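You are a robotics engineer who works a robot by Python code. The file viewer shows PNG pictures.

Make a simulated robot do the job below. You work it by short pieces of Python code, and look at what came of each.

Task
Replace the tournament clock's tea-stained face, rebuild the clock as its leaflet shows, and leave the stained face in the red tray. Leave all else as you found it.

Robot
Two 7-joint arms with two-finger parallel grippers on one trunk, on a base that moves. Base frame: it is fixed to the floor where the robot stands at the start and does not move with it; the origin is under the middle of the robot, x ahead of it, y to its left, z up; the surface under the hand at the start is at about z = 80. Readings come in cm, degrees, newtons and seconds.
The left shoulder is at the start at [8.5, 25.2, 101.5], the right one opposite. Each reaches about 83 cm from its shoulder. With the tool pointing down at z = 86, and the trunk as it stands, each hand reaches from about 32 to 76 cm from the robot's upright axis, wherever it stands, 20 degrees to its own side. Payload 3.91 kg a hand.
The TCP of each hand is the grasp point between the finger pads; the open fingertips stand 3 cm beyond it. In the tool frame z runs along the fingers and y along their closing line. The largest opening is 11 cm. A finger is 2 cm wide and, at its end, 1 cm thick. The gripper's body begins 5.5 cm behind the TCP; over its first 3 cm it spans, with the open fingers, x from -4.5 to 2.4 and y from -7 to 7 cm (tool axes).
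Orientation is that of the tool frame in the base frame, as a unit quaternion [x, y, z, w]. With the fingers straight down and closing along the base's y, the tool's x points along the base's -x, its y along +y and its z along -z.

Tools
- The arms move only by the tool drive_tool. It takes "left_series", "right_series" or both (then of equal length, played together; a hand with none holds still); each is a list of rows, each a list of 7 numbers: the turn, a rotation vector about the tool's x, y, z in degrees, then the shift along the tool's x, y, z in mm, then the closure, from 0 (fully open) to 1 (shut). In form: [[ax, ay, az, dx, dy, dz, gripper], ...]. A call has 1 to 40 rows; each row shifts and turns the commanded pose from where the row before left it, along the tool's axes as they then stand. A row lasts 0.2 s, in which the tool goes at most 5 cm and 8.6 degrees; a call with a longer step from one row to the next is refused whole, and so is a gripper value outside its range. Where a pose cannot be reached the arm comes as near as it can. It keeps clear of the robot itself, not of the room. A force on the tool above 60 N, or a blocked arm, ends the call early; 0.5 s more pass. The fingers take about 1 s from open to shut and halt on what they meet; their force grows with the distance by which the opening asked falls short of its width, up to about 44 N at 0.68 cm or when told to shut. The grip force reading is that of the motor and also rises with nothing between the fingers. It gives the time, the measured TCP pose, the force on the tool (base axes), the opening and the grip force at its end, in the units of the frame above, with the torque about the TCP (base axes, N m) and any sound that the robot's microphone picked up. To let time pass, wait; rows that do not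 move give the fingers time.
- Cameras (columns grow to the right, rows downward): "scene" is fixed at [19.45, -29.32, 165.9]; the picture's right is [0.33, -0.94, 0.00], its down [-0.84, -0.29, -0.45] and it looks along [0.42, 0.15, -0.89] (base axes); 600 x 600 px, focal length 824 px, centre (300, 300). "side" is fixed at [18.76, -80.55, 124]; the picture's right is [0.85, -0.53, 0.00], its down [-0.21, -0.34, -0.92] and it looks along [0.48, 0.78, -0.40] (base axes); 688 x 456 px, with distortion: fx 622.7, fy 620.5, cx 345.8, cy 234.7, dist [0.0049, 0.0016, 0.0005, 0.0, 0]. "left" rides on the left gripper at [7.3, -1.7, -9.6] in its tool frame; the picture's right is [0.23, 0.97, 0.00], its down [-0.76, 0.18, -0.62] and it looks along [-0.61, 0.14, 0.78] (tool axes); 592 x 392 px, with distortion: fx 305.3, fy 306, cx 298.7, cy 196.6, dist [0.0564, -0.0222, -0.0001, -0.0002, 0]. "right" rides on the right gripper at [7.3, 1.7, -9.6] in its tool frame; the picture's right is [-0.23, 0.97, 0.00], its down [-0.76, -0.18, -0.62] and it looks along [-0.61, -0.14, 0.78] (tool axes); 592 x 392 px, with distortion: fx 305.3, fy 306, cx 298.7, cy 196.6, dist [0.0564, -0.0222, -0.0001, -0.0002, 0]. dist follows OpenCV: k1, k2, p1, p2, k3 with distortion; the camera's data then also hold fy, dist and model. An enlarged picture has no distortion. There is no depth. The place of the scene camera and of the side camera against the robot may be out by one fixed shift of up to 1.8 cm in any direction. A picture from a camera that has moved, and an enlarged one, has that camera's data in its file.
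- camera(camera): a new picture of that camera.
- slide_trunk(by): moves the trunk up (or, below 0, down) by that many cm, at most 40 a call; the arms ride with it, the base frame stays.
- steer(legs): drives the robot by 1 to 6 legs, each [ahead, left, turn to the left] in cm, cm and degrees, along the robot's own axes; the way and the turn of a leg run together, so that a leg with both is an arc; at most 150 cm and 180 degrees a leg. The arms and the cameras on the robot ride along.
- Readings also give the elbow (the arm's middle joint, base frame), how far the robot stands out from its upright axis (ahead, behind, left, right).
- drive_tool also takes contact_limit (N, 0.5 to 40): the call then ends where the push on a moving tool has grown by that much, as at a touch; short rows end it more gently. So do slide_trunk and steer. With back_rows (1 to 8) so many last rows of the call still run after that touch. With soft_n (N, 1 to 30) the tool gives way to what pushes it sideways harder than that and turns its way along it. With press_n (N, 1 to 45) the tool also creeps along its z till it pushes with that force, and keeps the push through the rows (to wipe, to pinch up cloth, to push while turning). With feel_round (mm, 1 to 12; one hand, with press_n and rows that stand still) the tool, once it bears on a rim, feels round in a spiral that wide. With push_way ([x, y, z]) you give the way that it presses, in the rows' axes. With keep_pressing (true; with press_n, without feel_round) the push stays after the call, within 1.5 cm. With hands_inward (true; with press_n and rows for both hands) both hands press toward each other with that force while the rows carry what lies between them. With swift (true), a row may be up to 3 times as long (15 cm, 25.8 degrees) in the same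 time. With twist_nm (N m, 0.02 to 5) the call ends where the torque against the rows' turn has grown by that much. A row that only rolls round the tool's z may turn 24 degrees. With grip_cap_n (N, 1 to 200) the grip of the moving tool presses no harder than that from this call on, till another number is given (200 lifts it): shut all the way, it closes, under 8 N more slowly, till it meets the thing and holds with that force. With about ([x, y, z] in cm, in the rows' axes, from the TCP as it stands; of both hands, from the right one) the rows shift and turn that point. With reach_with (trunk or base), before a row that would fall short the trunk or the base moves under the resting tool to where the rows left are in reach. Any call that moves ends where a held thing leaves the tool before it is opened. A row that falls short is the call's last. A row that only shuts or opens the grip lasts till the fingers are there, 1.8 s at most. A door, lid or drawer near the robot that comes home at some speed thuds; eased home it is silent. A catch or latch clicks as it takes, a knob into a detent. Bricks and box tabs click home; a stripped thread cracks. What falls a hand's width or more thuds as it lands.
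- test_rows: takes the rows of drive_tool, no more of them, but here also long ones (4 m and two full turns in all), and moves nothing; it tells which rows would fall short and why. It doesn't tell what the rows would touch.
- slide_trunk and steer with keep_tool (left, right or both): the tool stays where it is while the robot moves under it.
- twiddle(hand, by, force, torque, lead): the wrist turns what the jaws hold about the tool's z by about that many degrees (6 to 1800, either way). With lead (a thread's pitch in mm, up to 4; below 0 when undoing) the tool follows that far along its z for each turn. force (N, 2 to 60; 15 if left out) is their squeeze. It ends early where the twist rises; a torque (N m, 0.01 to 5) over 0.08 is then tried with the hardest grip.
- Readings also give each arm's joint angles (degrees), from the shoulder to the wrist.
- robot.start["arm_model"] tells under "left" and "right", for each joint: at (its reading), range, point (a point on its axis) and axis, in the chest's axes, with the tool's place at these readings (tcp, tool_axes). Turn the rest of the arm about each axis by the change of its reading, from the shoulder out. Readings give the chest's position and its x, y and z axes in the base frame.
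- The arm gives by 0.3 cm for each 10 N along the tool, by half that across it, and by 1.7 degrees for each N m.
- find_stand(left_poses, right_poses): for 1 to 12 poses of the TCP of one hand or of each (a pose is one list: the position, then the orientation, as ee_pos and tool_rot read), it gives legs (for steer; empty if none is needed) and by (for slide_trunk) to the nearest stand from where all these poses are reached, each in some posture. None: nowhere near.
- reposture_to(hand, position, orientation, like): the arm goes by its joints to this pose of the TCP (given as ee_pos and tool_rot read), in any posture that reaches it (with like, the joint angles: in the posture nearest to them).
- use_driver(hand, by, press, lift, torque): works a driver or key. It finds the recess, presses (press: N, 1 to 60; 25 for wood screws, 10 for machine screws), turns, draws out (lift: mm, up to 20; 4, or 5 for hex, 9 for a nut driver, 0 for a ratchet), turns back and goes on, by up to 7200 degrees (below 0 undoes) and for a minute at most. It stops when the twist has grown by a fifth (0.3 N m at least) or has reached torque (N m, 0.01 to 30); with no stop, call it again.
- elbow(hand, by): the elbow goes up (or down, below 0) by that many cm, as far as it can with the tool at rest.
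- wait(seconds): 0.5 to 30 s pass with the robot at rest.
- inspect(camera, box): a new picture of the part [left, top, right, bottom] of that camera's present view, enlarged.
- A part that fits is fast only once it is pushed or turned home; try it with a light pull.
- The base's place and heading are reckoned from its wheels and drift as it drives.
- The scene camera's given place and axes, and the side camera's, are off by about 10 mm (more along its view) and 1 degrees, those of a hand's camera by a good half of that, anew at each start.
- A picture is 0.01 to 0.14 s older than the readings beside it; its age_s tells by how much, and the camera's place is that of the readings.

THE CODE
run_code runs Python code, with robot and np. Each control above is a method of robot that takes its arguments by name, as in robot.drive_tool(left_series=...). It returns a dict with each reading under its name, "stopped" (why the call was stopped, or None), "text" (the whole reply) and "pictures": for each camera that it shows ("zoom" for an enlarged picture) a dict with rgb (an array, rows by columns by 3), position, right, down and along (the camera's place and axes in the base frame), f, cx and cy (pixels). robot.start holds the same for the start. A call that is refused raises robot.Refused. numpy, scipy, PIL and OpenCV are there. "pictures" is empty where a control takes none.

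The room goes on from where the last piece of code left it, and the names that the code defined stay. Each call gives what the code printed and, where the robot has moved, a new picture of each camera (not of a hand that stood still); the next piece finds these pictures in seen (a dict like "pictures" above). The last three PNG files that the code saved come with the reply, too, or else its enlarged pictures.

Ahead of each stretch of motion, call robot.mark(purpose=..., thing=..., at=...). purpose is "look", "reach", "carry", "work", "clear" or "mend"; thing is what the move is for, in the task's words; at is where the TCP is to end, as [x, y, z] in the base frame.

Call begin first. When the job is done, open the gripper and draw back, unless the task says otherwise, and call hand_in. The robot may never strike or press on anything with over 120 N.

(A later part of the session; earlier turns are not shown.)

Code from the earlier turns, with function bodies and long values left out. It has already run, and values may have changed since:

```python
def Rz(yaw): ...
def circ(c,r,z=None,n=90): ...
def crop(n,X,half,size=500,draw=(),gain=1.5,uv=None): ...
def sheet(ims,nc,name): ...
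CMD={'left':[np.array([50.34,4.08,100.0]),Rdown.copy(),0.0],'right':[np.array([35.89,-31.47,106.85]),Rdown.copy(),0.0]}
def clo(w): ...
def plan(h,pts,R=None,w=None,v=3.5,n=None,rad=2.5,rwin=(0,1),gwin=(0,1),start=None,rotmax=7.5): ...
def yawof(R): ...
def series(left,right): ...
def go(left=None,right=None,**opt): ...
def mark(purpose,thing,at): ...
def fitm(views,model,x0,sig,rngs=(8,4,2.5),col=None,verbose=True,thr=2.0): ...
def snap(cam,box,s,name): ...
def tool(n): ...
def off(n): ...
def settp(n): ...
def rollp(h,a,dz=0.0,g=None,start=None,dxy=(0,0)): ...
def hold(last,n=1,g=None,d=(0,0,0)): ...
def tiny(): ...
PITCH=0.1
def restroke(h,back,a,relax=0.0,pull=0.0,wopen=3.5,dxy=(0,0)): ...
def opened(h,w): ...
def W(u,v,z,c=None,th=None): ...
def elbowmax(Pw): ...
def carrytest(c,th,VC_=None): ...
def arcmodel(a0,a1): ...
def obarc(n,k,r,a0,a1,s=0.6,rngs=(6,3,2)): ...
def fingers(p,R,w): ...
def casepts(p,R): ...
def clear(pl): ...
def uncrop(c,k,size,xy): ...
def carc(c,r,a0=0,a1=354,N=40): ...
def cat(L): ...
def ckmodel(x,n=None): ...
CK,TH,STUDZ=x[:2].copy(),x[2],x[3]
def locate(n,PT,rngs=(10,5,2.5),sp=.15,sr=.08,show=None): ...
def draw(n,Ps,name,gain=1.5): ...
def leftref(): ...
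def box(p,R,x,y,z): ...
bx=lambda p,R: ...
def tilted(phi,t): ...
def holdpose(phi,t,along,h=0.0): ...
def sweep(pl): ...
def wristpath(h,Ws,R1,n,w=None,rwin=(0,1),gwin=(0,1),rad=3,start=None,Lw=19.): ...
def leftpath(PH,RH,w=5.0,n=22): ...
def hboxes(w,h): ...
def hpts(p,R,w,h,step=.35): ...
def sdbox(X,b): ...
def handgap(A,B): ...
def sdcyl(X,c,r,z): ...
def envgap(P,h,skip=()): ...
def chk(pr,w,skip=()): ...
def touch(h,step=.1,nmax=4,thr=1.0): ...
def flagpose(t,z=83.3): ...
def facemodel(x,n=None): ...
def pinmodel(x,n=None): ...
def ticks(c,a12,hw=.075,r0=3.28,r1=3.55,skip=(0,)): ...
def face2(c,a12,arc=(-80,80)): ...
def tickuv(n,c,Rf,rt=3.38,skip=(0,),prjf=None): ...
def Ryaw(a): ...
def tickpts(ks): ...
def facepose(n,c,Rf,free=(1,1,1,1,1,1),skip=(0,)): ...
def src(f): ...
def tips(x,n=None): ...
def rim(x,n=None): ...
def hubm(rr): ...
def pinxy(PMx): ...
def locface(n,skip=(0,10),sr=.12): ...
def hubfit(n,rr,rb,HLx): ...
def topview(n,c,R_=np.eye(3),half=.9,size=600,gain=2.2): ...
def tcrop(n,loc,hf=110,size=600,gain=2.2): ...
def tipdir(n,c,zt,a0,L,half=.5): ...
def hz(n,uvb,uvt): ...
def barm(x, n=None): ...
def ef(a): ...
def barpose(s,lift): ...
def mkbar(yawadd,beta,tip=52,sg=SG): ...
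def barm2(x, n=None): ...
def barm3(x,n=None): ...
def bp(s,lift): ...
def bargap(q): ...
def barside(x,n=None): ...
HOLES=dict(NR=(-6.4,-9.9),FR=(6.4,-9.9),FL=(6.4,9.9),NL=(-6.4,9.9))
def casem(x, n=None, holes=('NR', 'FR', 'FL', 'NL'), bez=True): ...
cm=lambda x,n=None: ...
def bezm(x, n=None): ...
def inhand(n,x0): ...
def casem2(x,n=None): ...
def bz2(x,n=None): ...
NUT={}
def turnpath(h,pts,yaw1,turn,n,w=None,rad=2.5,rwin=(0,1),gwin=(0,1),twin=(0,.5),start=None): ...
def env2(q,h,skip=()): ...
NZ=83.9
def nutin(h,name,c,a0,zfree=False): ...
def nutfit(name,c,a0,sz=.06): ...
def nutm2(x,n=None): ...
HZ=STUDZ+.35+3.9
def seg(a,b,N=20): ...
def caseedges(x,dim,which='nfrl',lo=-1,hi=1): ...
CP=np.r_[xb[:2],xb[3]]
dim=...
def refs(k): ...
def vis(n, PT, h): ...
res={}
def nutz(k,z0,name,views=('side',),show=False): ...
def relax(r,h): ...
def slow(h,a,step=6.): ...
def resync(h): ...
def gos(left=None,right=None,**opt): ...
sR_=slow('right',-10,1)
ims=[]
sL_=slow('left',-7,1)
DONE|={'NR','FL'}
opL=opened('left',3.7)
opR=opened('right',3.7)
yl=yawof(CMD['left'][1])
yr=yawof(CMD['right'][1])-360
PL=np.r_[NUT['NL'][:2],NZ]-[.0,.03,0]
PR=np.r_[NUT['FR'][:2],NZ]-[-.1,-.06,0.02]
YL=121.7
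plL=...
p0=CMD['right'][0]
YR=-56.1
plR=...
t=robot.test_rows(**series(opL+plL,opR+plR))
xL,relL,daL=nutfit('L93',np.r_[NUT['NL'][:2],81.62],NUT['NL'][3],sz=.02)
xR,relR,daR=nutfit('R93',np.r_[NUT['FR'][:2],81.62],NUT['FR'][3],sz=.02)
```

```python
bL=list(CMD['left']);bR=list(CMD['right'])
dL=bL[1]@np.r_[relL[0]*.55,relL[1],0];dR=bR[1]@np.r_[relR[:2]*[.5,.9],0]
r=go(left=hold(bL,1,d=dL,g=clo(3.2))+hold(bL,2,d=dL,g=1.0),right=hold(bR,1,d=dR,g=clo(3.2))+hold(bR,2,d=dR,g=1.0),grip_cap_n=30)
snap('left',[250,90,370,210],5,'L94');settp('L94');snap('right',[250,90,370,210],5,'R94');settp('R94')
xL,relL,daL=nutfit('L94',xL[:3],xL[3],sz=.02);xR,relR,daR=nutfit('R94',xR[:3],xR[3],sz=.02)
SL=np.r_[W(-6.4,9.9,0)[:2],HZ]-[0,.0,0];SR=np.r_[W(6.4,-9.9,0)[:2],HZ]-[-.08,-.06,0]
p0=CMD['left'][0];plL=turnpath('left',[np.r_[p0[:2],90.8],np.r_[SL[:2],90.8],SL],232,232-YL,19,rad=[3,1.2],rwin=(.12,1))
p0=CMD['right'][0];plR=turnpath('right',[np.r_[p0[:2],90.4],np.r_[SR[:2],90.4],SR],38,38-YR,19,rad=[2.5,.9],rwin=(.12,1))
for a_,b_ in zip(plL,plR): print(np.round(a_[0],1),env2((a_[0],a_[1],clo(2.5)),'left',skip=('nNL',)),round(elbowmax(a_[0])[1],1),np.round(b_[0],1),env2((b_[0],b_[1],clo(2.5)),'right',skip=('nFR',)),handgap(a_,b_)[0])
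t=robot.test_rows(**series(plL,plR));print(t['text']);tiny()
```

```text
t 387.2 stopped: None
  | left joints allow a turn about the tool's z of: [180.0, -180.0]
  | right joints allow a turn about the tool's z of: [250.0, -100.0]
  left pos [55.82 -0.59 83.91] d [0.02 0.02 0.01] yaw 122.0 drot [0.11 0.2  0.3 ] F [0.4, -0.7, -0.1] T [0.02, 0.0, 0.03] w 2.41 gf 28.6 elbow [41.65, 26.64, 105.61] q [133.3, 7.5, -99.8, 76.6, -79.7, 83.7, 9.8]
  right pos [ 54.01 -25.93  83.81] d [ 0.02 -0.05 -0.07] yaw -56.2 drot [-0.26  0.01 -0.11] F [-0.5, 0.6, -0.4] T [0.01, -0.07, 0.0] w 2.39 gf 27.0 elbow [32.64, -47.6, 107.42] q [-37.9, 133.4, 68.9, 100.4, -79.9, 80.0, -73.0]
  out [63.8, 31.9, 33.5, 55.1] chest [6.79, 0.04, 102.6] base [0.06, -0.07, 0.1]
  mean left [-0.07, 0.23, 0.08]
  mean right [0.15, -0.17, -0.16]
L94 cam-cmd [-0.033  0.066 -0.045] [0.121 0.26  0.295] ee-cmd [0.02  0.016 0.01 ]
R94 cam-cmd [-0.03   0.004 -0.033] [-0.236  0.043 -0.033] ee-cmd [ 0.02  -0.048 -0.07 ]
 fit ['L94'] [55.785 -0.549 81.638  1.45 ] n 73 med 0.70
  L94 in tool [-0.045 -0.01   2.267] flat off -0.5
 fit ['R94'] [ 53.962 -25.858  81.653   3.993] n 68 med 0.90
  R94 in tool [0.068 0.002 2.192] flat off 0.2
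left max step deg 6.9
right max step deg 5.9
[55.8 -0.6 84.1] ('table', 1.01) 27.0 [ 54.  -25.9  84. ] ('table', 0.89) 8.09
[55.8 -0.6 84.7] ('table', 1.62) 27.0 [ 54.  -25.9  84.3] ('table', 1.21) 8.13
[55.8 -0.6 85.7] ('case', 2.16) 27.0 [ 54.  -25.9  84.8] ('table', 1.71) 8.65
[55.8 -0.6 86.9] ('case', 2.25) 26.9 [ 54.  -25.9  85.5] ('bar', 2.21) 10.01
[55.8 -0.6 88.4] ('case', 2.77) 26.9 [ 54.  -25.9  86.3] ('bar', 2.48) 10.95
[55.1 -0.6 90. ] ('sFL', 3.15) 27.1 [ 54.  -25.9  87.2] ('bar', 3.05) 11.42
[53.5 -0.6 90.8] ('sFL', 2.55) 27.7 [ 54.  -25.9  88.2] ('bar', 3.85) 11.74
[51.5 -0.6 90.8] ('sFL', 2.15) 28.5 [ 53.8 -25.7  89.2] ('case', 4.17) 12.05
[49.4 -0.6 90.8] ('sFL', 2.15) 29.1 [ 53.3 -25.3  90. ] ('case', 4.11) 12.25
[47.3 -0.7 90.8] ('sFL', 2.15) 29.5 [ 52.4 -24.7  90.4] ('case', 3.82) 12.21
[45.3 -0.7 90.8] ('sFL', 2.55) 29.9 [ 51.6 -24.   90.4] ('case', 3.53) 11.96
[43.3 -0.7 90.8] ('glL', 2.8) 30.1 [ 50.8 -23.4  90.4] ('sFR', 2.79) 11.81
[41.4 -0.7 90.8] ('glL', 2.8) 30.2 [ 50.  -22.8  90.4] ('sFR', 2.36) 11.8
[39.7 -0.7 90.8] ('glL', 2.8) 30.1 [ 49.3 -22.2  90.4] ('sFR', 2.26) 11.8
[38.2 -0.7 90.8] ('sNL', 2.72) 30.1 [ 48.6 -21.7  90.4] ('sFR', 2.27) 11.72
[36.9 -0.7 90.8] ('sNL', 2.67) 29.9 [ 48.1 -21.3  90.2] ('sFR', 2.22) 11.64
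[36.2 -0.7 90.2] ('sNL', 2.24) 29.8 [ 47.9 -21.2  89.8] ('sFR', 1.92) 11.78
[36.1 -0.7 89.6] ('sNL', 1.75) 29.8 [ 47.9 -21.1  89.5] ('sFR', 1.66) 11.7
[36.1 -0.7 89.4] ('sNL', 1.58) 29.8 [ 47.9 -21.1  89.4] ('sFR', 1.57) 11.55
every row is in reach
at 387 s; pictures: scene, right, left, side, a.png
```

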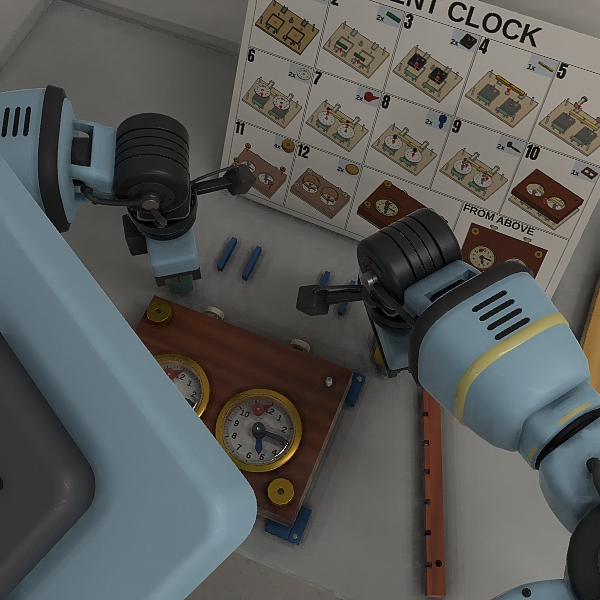

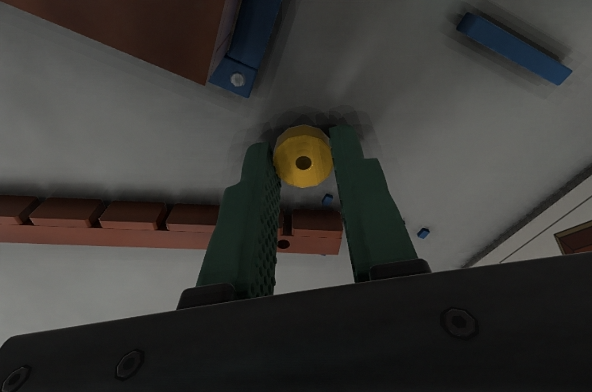

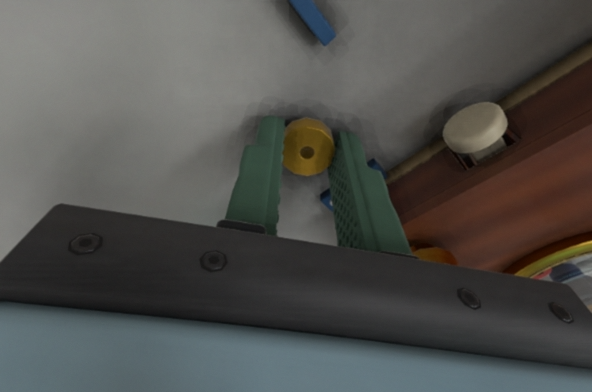

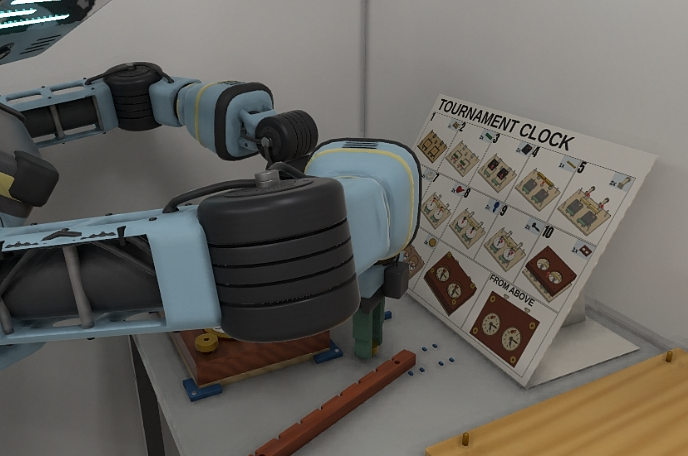

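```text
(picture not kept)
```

```python
mark('carry','brass nuts',SR-[0,0,1.2])
r=go(left=plL+hold(plL[-1],2),right=plR+hold(plR[-1],2))
snap('left',[130,0,520,260],4,'L95');settp('L95');snap('right',[90,0,520,260],4,'R95');settp('R95')
snap('side',[130,230,340,400],6,'D95');snap('scene',[250,330,380,440],6,'S95')
def refs(k):
    Wc=lambda u,v,z:W(u,v,z,CP[:2],CP[2])
    s=-1 if k[1]=='R' else 1
    L=[caseedges(CP,dim,('r' if s<0 else 'l')+('n' if k[0]=='N' else 'f')),carc(Wc(-1.2,5.2*s,84.45),4.4,N=60)]
    for kk,(u,v) in HOLES.items():
        if kk in DONE: L.append(carc(W(u,v,85.643),.335,N=14))
    return cat(L)
for h,k,n,zr in(('left','NL','L95',2.27),('right','FR','R95',2.22)):
    PT=vis(n,refs(k),h);p,R=locate(n,PT,rngs=(10,5,2.5))
    x,rel,da=nutfit(n,p+R@np.array([0,0,zr]),yawof(R),sz=.001);s=W(*HOLES[k],STUDZ)
    print(k,'nut-stud',x[:2]-s[:2],'axis-stud',(p+R[:,2]*3)[:2]-s[:2]);res[h]=(x,p)
    draw(n,[PT[0],nutm2(x)[0],circ(s,.3,z=83.94,n=16)],'a.png' if h=='left' else 'b.png',gain=1.7)
ims=[]
for h,k in(('left','NL'),('right','FR')):
    c=res[h][0][:3];s=W(*HOLES[k],STUDZ);dr=[circ(c,1.3,n=24),circ(c-[0,0,1.63],.65,n=24),circ(s,.2,n=12),circ(s,.38,z=83.94,n=16)]
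    ims+=[crop('D95',s+[0,0,.5],130,500,draw=dr,gain=1.6)]
ims+=[crop('S95',s+[0,0,.5],130,500,draw=dr,gain=1.6)]
sheet(ims,3,'c.png')
```

```text
t 391.5 stopped: None
  | left joints allow a turn about the tool's z of: [330.0, -30.0]
  | right joints allow a turn about the tool's z of: [330.0, -20.0]
  left pos [36.12 -0.74 89.19] d [ 0.01 -0.   -0.2 ] yaw -127.9 drot [-0.05  0.1   0.05] F [0.0, -0.5, -0.7] T [0.0, 0.02, -0.01] w 2.41 gf 28.3 elbow [38.03, 28.83, 116.96] q [152.7, 11.2, -103.5, 117.2, -67.8, 71.5, 151.2]
  right pos [ 47.99 -21.31  89.43] d [ 0.08 -0.17  0.04] yaw 37.9 drot [ 0.15 -0.07 -0.08] F [0.2, 0.1, -0.6] T [0.0, -0.02, -0.01] w 2.39 gf 27.4 elbow [32.12, -47.59, 109.14] q [-36.7, 132.6, 78.5, 113.4, -77.6, 87.1, -153.5]
  out [53.3, 31.8, 35.6, 54.6] chest [6.73, -0.03, 103.1] base [0.06, -0.07, 0.1]
  mean left [-0.34, 0.13, -0.76]
  mean right [0.21, -0.01, 0.09]
L95 cam-cmd [-0.087 -0.202 -0.289] [-0.139  0.241  0.099] ee-cmd [ 0.007 -0.004 -0.199]
R95 cam-cmd [ 0.067  0.057 -0.021] [ 0.075 -0.116  0.033] ee-cmd [ 0.08  -0.174  0.041]
 locate L95 n 54 med 0.23 vd [-0.027 -0.104  0.     0.002  0.003  0.002] tool [36.09  -0.842 89.29 ] off [-0.024 -0.106 -0.099] rot [-0.093  0.175  0.078]
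 fit ['L95'] [  36.048   -0.865   87.02  -127.526] n 80 med 0.45
  L95 in tool [-0.037 -0.016  2.27 ] flat off 0.4
NL nut-stud [-0.066 -0.129] axis-stud [-0.033 -0.111]
 locate R95 n 34 med 0.23 vd [-0.034  0.012 -0.035 -0.001  0.002  0.011] tool [ 47.916 -21.211  89.375] off [ 0.006 -0.075 -0.014] rot [ 0.11  -0.092 -0.012]
 fit ['R95'] [ 47.876 -21.255  87.155  37.424] n 85 med 0.73
  R95 in tool [ 0.064 -0.011  2.22 ] flat off -0.6
FR nut-stud [ 0.046 -0.059] axis-stud [ 0.091 -0.009]
at 392 s; pictures: scene, right, left, side, a.png, b.png, c.png
```

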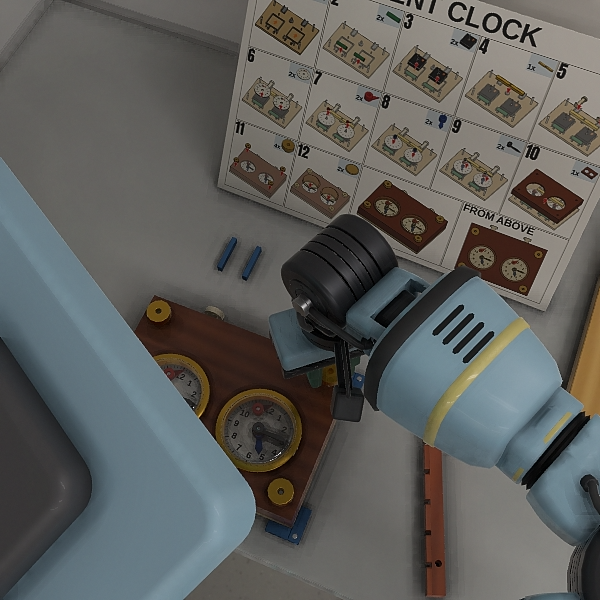

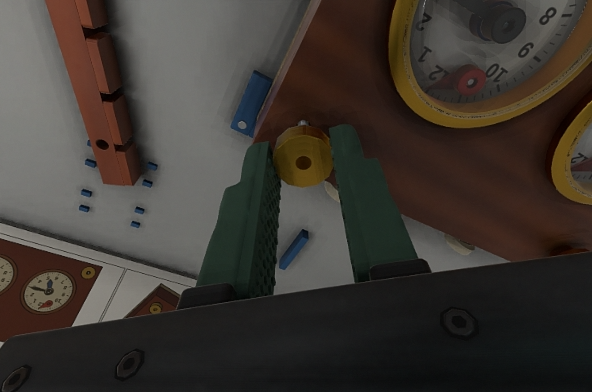

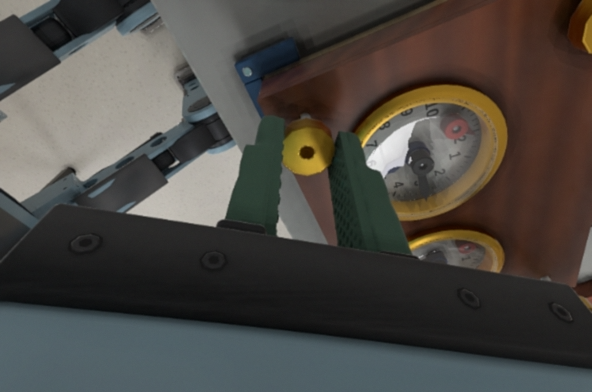

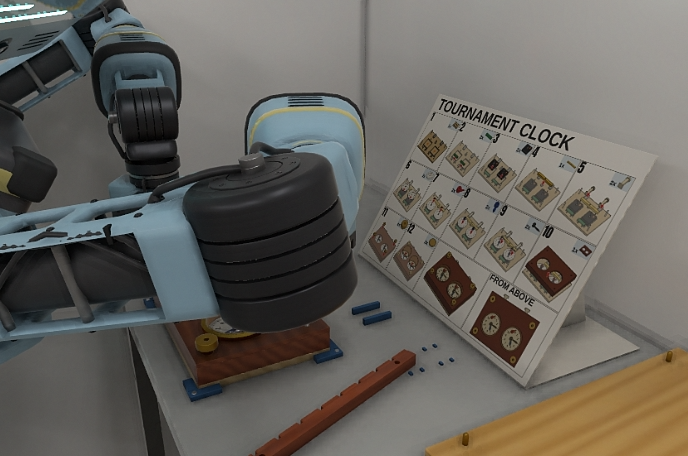

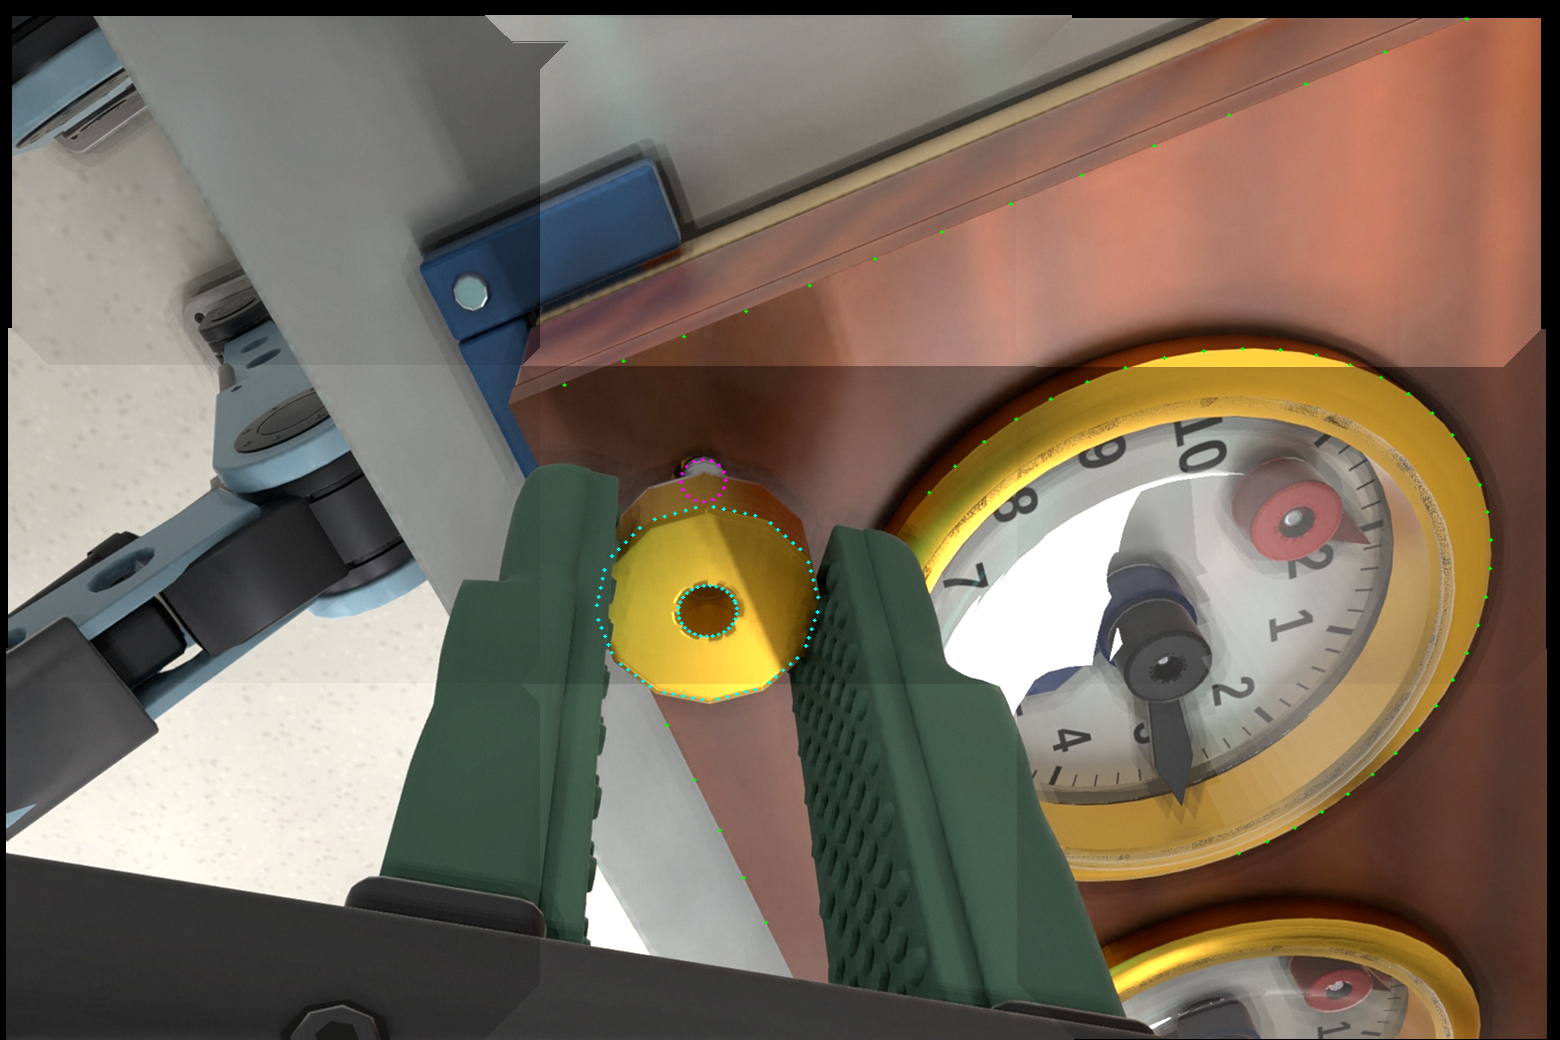

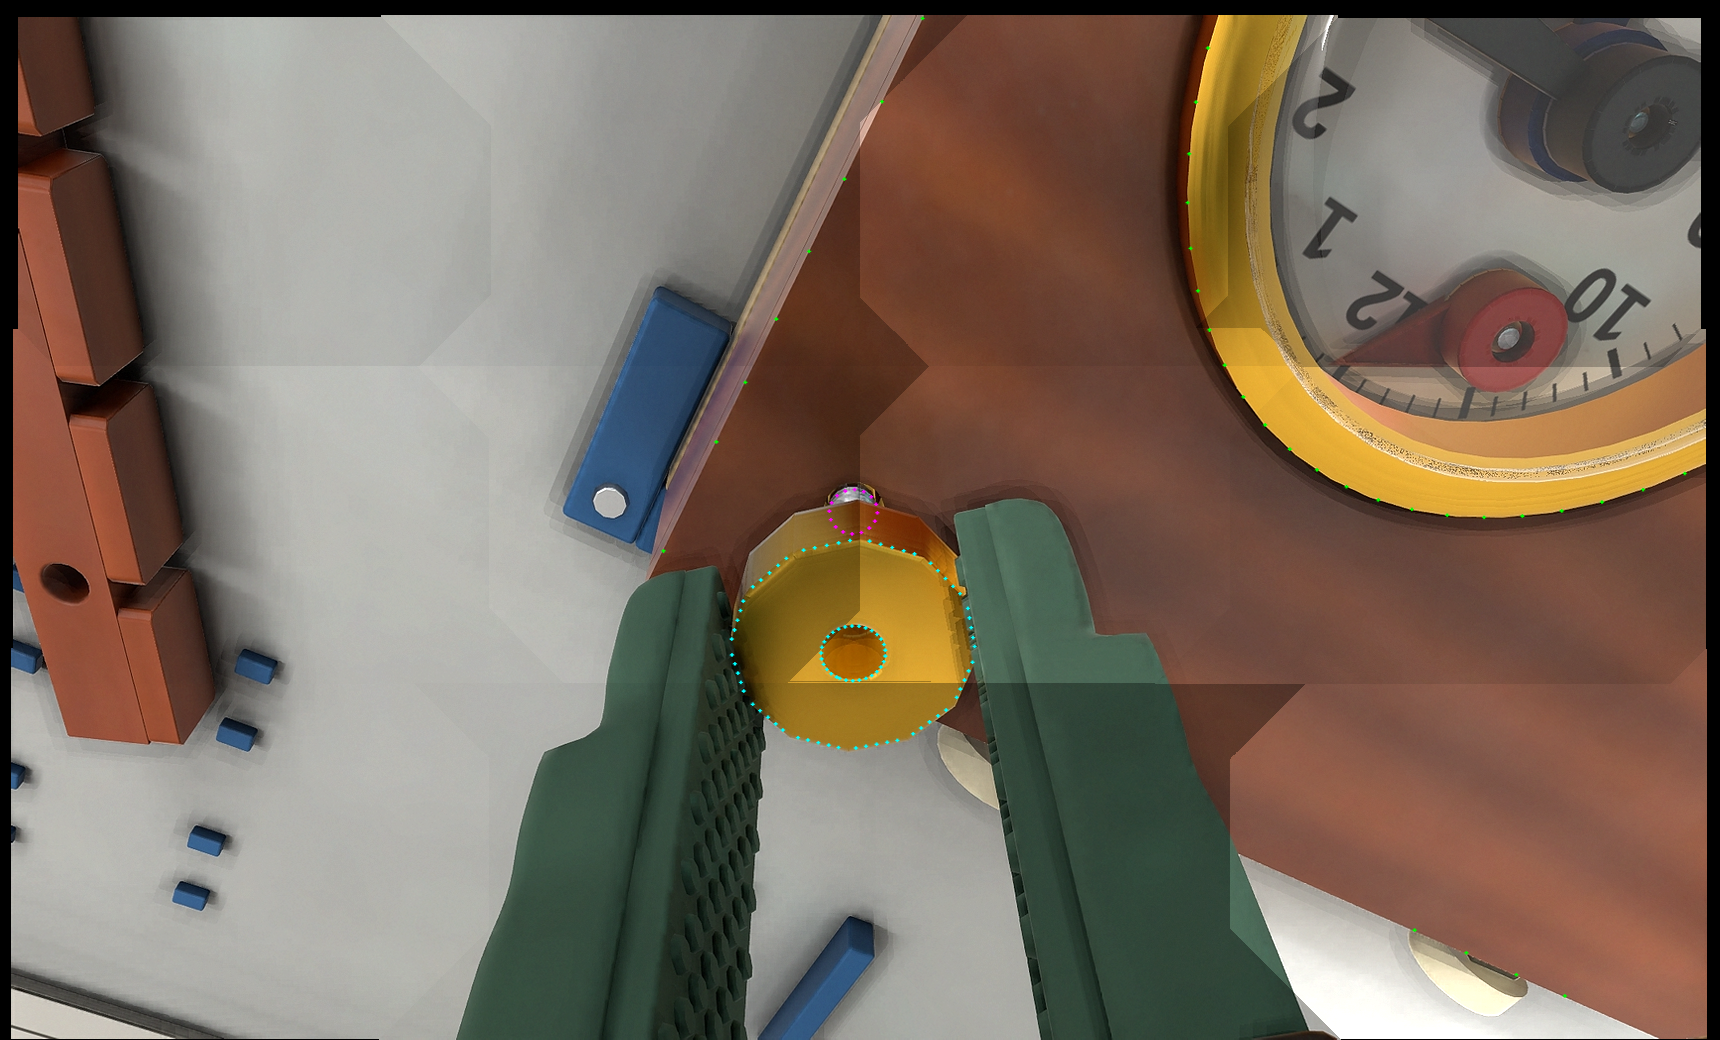

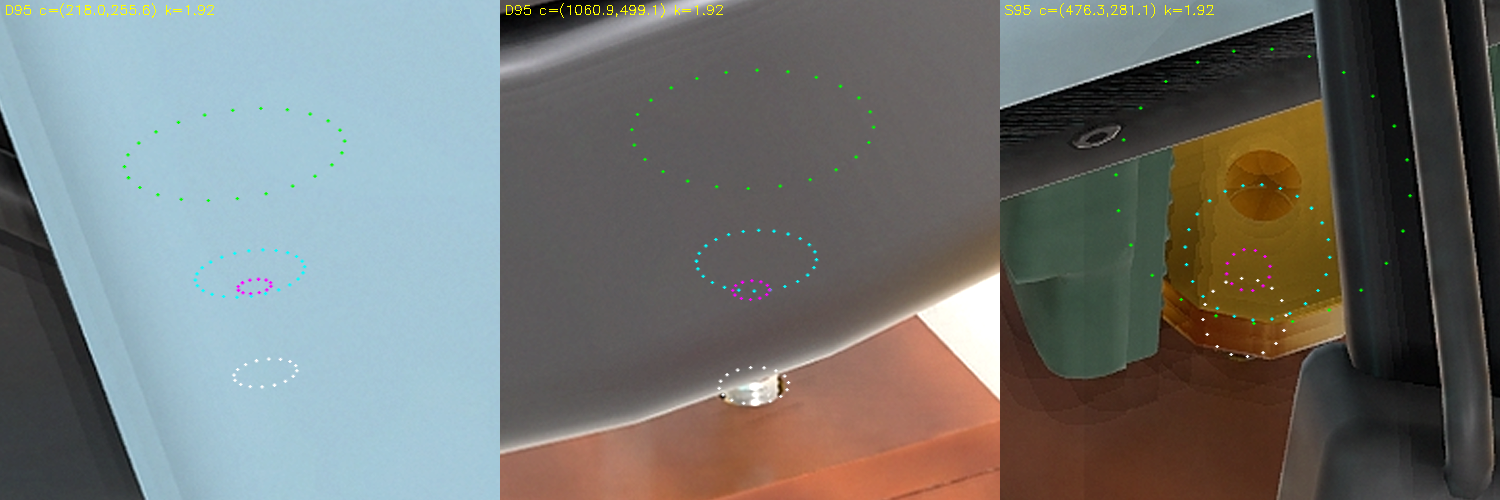

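```python
pL=CMD['left'][0];pR=CMD['right'][0]
dL=np.array([.06,.12,0]);dR=np.array([-.04,.04,0])
plL=plan('left',[pL+dL+[0,0,-.08],pL+dL+[0,0,-1.12]],n=9,rad=.1);plR=plan('right',[pR+dR+[0,0,-.1],pR+dR+[0,0,-1.27]],n=9,rad=.1)
mark('work','brass nuts',plR[-1][0])
r=gos(left=plL+hold(plL[-1],3),right=plR+hold(plR[-1],3),contact_limit=6)
snap('left',[130,0,520,260],4,'L96');settp('L96');snap('right',[90,0,520,260],4,'R96');settp('R96')
for h,k,n,zr in(('left','NL','L96',2.27),('right','FR','R96',2.22)):
    PT=vis(n,refs(k),h);p,R=locate(n,PT,rngs=(10,5,2.5))
    x,rel,da=nutfit(n,p+R@np.array([0,0,zr]),yawof(R),sz=.001);s=W(*HOLES[k],STUDZ)
    print(k,'nut-stud',x[:2]-s[:2],'axis-stud',(p+R[:,2]*3)[:2]-s[:2]);res[h]=(x,p)
sL_=rollp('left',-300,dz=-PITCH*300/360);sR_=rollp('right',-300,dz=-PITCH*300/360)
print([float(handgap((a_[0],a_[1],clo(3.5)),(b_[0],b_[1],clo(3.5)))[0]) for a_,b_ in zip(sL_,sR_)])
t=robot.test_rows(**series(sL_,sR_));print(t['text']);tiny()
```

```text
t 394.1 stopped: None
  | left joints allow a turn about the tool's z of: [330.0, -30.0]
  | right joints allow a turn about the tool's z of: [330.0, -20.0]
  left pos [36.11 -0.71 88.04] d [-0.06 -0.09 -0.23] yaw -127.9 drot [-0.05  0.1   0.05] F [0.2, 0.3, 0.5] T [0.01, 0.02, 0.03] w 2.38 gf 28.1 elbow [38.38, 28.56, 116.35] q [151.8, 11.2, -104.5, 117.6, -69.2, 70.6, 151.5]
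  right pos [ 47.89 -21.05  88.19] d [0.02 0.05 0.07] yaw 37.9 drot [ 0.15 -0.07 -0.08] F [-0.1, -0.5, 2.5] T [-0.03, 0.02, -0.02] w 2.29 gf 23.9 elbow [32.19, -47.48, 108.82] q [-37.5, 132.7, 77.6, 113.8, -78.8, 85.8, -153.1]
  out [53.2, 31.8, 35.7, 54.6] chest [6.71, -0.02, 103.1] base [0.06, -0.07, 0.1]
  mean left [0.22, 0.5, 0.35]
  mean right [0.04, 0.07, 2.67]
  turned {'left': 0.0, 'right': 0.0}
L96 cam-cmd [-0.056 -0.231  0.032] [-0.262  0.168  0.084] ee-cmd [-0.063 -0.094 -0.229]
R96 cam-cmd [ 0.099 -0.052  0.175] [ 0.105 -0.151 -0.088] ee-cmd [0.02  0.046 0.071]
 locate L96 n 52 med 0.23 vd [ 0.019 -0.041  0.118 -0.004 -0.003  0.004] tool [36.161 -0.704 88.273] off [-0.012 -0.087  0.004] rot [-0.16   0.133  0.073]
 fit ['L96'] [  36.133   -0.716   86.003 -128.573] n 77 med 0.38
  L96 in tool [-0.019 -0.014  2.27 ] flat off -0.6
NL nut-stud [0.02 0.02] axis-stud [0.041 0.024]
 locate R96 n 30 med 0.23 vd [-0.014 -0.097  0.111  0.004  0.003 -0.004] tool [ 47.866 -21.17   88.265] off [-0.004 -0.075  0.146] rot [ 0.129 -0.108 -0.087]
 fit ['R96'] [ 47.805 -21.223  86.045  34.965] n 84 med 0.68
  R96 in tool [ 0.086 -0.005  2.22 ] flat off -2.9
FR nut-stud [-0.024 -0.027] axis-stud [0.042 0.032]
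[11.8, 11.5, 8.12, 5.78, 3.25, 5.31, 7.29, 11.07, 11.72, 10.82, 9.1, 11.73, 12.09, 11.87]
every row is in reach
at 394 s; pictures: scene, right, left, side, a.png
```

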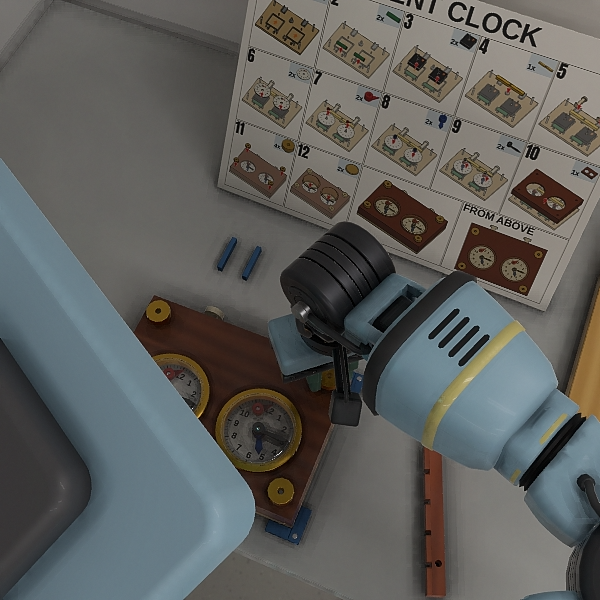

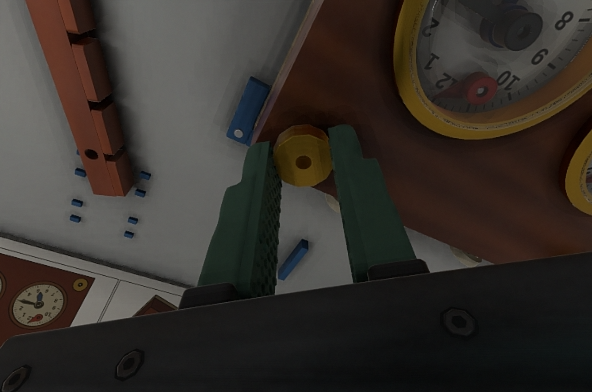

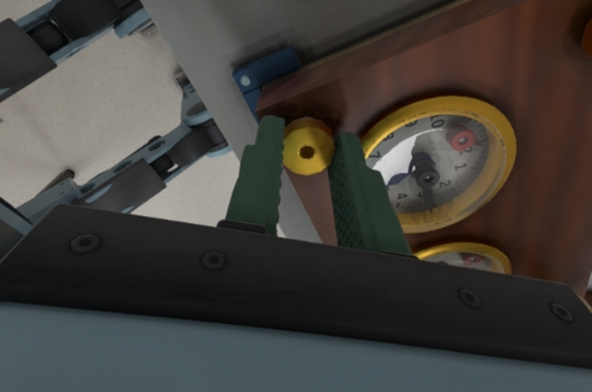

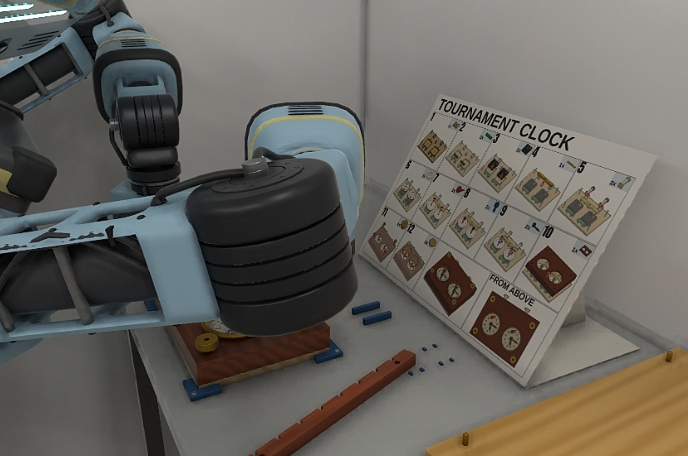

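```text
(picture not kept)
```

```python
sL_=rollp('left',-300,dz=-PITCH*300/360-.03,dxy=(-.02,-.01));sR_=rollp('right',-300,dz=-PITCH*300/360+.02,dxy=(-.04,-.03))
r=gos(left=sL_+hold(sL_[-1],3),right=sR_+hold(sR_[-1],3),twist_nm=.2)
TURN={'left':300.,'right':300.}
x,vs=nutz('FR',85.96,'97');x2,vs2=nutz('NL',85.96,'97b')
sheet([crop(vs[0],W(6.4,-9.9,x[0]),110,500,draw=[circ(W(6.4,-9.9,x[0]),.335,n=16)],gain=1.7),crop(vs2[0],W(-6.4,9.9,x2[0]),110,500,draw=[circ(W(-6.4,9.9,x2[0]),.335,n=16)],gain=1.7)],2,'a.png')
```

```text
t 397.6 stopped: None
  | left joints allow a turn about the tool's z of: [30.0, -330.0]
  | right joints allow a turn about the tool's z of: [30.0, -320.0]
  left pos [36.17 -0.74 88.06] d [ 0.02 -0.11 -0.1 ] yaw -68.1 drot [-0.35  0.1  -0.08] F [0.2, -0.6, 2.9] T [0.03, 0.01, -0.01] w 2.34 gf 25.5 elbow [41.2, 29.77, 104.81] q [129.7, 13.0, -84.6, 117.8, -82.7, 93.1, -142.8]
  right pos [ 47.74 -20.97  88.09] d [-0.09  0.16  0.03] yaw 97.9 drot [ 0.24  0.1  -0.13] F [-1.1, 2.2, 2.6] T [-0.01, -0.01, -0.03] w 2.29 gf 23.4 elbow [30.67, -45.25, 116.19] q [-19.1, 138.7, 54.0, 113.8, -68.6, 71.0, 142.5]
  out [53.7, 31.9, 36.0, 53.0] chest [6.68, -0.0, 103.06] base [0.06, -0.07, 0.1]
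  mean left [0.89, -0.52, 2.31]
  mean right [-0.96, 1.79, 2.67]
  turned {'left': 300.1, 'right': 300.1}
 fit ['D97'] [85.949 -0.007  0.004] n 24 med 0.01
 fit ['D97b'] [85.971 -0.003  0.001] n 24 med 0.23
at 398 s; pictures: scene, right, left, side, a.png
```

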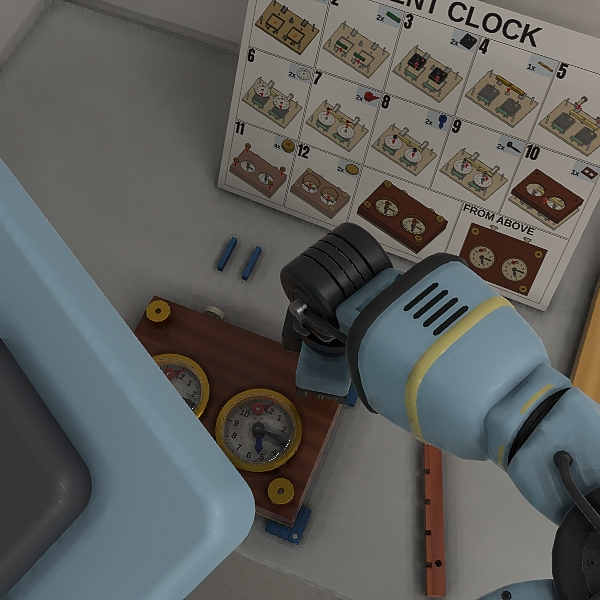

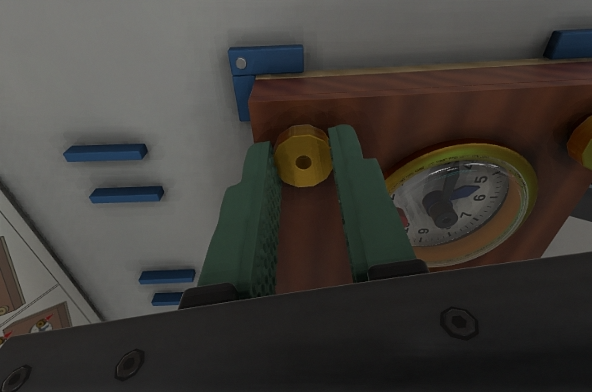

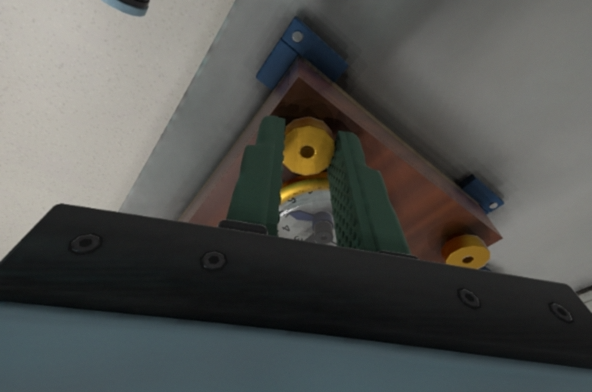

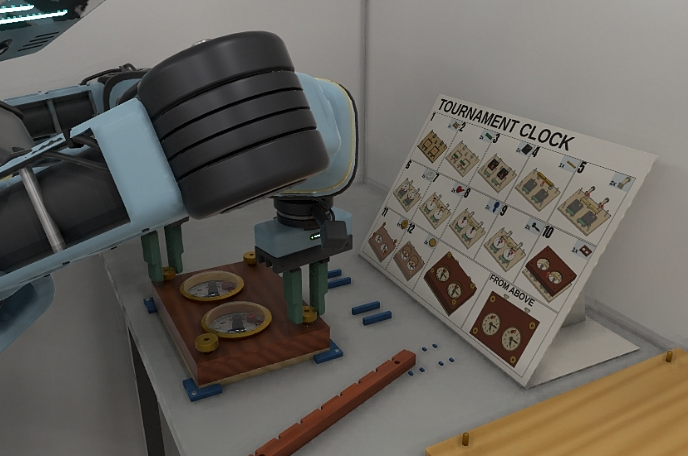

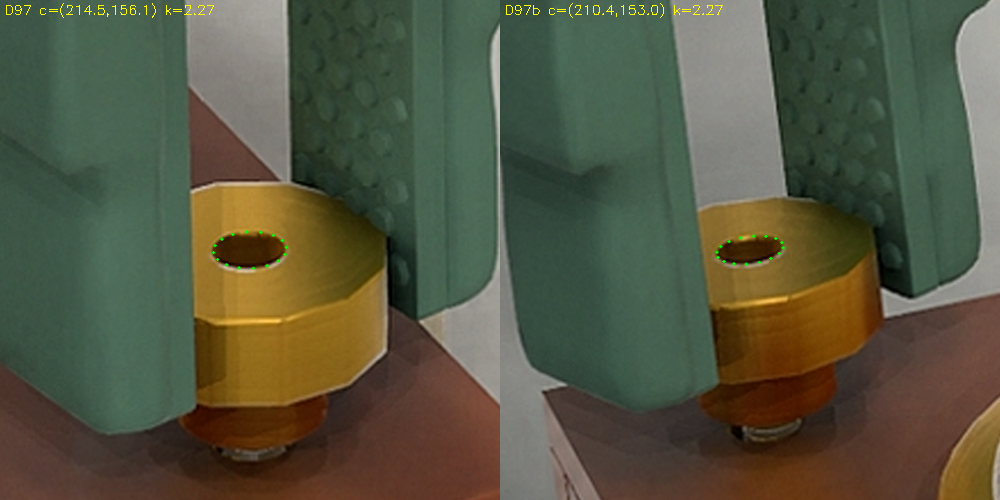

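```python
import inspect as _i
print(TURN,DONE)
for h in ('left','right'):
    print(h,CMD[h][0],yawof(CMD[h][1]),CMD[h][2])
print(r['text'])
```

```text
{'left': 300.0, 'right': 300.0} {'NR', 'FL'}
left [36.153 -0.626 88.155] -68.00000000000001 1.0
right [ 47.83  -21.126  88.055] 97.99999999999999 1.0
time: 397.6
left_ee_pos: [36.17, -0.74, 88.06]
left_tool_rot: [0.56, 0.829, -0.003, 0.001]
left_ft_force: [0.2, -0.6, 2.9]
left_mean force: [0.89, -0.52, 2.31]
left_torque: [0.03, 0.01, -0.01]
left_gripper_width: 2.34
left_grip_force: 25.5
left_joint angles: [129.7, 13.0, -84.6, 117.8, -82.7, 93.1, -142.8]
left_elbow: [41.2, 29.77, 104.81]
right_ee_pos: [47.74, -20.97, 88.09]
right_tool_rot: [0.754, -0.657, -0.002, -0.001]
right_ft_force: [-1.1, 2.2, 2.6]
right_mean force: [-0.96, 1.79, 2.67]
right_torque: [-0.01, -0.01, -0.03]
right_gripper_width: 2.29
right_grip_force: 23.4
right_joint angles: [-19.1, 138.7, 54.0, 113.8, -68.6, 71.0, 142.5]
right_elbow: [30.67, -45.25, 116.19]
left joints allow a turn about the tool's z of: [30.0, -330.0]
right joints allow a turn about the tool's z of: [30.0, -320.0]
trunk travel left (down, up): [-27.7, 23.7]
robot x, y, heading: [0.06, -0.07, 0.1]
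stands out: [53.7, 31.9, 36.0, 53.0]
chest position: [6.68, -0.0, 103.06]
chest axes: [[0.8217, -0.0001, -0.5699], [0.0, 1.0, -0.0002], [0.5699, 0.0002, 0.8217]]
at 398 s; pictures: none, as the robot has not moved
```

```python
mark('work','case nuts (second pair)',[47.83,-21.13,87.9]) if False else None
robot.mark(purpose='work',thing='the two remaining case nuts',at=[47.83,-21.13,87.8])
sL_=restroke('left',300,-300,relax=relax(r,'left'));sR_=restroke('right',300,-300,relax=relax(r,'right'))
print(len(sL_),len(sR_))
r=gos(left=sL_+hold(sL_[-1],3),right=sR_+hold(sR_[-1],3),twist_nm=.2)
TURN['left']+=300;TURN['right']+=300
print(r['stopped'],r['left_mean force'],r['right_mean force'],r['left_torque'],r['right_torque'],r['left_gripper_width'],r['right_gripper_width'])
print(nutz('FR',85.9,'fr2')[0],nutz('NL',85.9,'nl2b')[0])
```

```text
31 31
t 406.1 stopped: None
  | left joints allow a turn about the tool's z of: [30.0, -330.0]
  | right joints allow a turn about the tool's z of: [30.0, -320.0]
  left pos [36.23 -0.64 88.15] d [ 0.08 -0.01  0.01] yaw -67.8 drot [0.   0.   0.17] F [-0.2, -0.1, -1.0] T [0.01, 0.0, -0.04] w 2.48 gf 28.4 elbow [41.44, 29.5, 105.07] q [129.8, 12.8, -84.6, 117.8, -82.7, 93.5, -142.4]
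  right pos [ 47.92 -21.07  87.91] d [ 0.09  0.06 -0.14] yaw 98.0 drot [-0.16 -0.01  0.03] F [0.2, 1.2, 0.5] T [0.01, 0.02, -0.03] w 2.46 gf 29.0 elbow [30.9, -45.62, 115.86] q [-19.4, 138.4, 54.5, 114.0, -69.1, 71.4, 142.7]
  out [53.7, 31.9, 35.9, 53.1] chest [6.83, -0.03, 102.79] base [0.06, -0.07, 0.1]
  mean left [-0.73, 1.0, -0.2]
  mean right [-0.16, 0.12, -0.37]
  turned {'left': -0.3, 'right': -0.2}
None [-0.73, 1.0, -0.2] [-0.16, 0.12, -0.37] [0.01, 0.0, -0.04] [0.01, 0.02, -0.03] 2.48 2.46
 fit ['Dfr2'] [85.862 -0.007  0.003] n 24 med 0.04
 fit ['Dnl2b'] [85.892  0.01  -0.002] n 24 med 0.06
[85.862 -0.007  0.003] [85.892  0.01  -0.002]
at 406 s; pictures: scene, side, 1514_zoom.png, 1515_zoom.png
```

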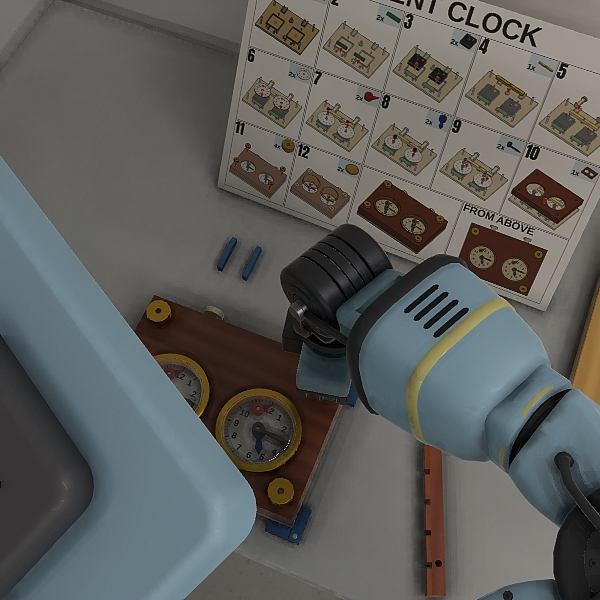

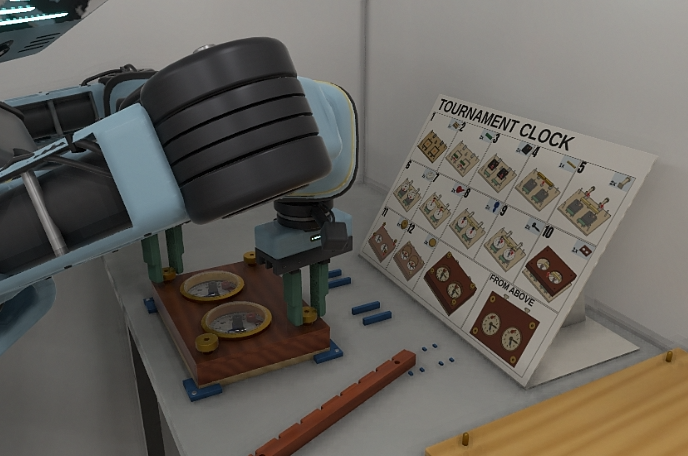

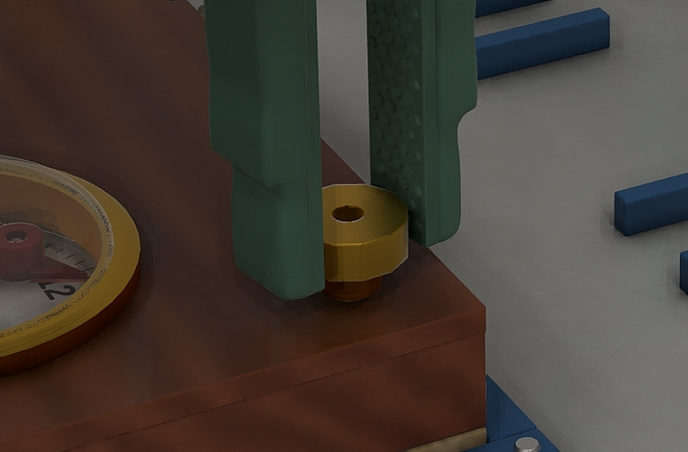

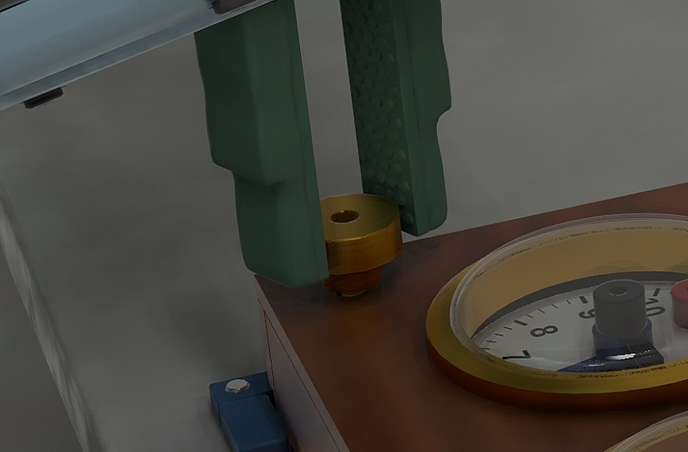

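```python
sL_=restroke('left',300,-300,relax=relax(r,'left'));sR_=restroke('right',300,-300,relax=relax(r,'right'))
print(len(sL_),len(sR_))
r=gos(left=sL_+hold(sL_[-1],3),right=sR_+hold(sR_[-1],3),twist_nm=.2)
TURN['left']+=300;TURN['right']+=300
print(r['stopped'],r['left_mean force'],r['right_mean force'],r['left_torque'],r['right_torque'],r['left_gripper_width'],r['right_gripper_width'])
print(nutz('FR',85.8,'fr3')[0],nutz('NL',85.8,'nl3b')[0])
```

```text
31 31
t 414.3 stopped: None
  | left joints allow a turn about the tool's z of: [30.0, -330.0]
  | right joints allow a turn about the tool's z of: [30.0, -320.0]
  left pos [36.21 -0.61 87.87] d [ 0.06  0.02 -0.18] yaw -67.7 drot [-0.32 -0.06  0.27] F [1.0, 0.1, 0.5] T [-0.04, 0.01, -0.04] w 2.44 gf 28.9 elbow [41.49, 29.63, 104.58] q [129.6, 12.9, -84.6, 117.9, -83.0, 93.4, -142.3]
  right pos [ 47.81 -21.06  88.  ] d [-0.02  0.07  0.04] yaw 97.9 drot [-0.24 -0.1  -0.13] F [0.2, -0.5, 2.8] T [-0.01, -0.04, -0.05] w 2.46 gf 29.4 elbow [30.89, -45.6, 115.17] q [-20.1, 138.2, 55.6, 114.0, -69.7, 72.1, 143.1]
  out [53.7, 31.9, 36.0, 53.2] chest [6.81, -0.03, 102.79] base [0.06, -0.07, 0.1]
  mean left [0.21, -0.09, -0.03]
  mean right [0.1, 0.18, 0.29]
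  turned {'left': -0.1, 'right': 0.2}
None [0.21, -0.09, -0.03] [0.1, 0.18, 0.29] [-0.04, 0.01, -0.04] [-0.01, -0.04, -0.05] 2.44 2.46
 fit ['Dfr3'] [85.795 -0.013  0.007] n 24 med 0.26
 fit ['Dnl3b'] [85.821  0.006 -0.001] n 24 med 0.23
[85.795 -0.013  0.007] [85.821  0.006 -0.001]
at 414 s; pictures: scene, side, 1518_zoom.png, 1519_zoom.png
```

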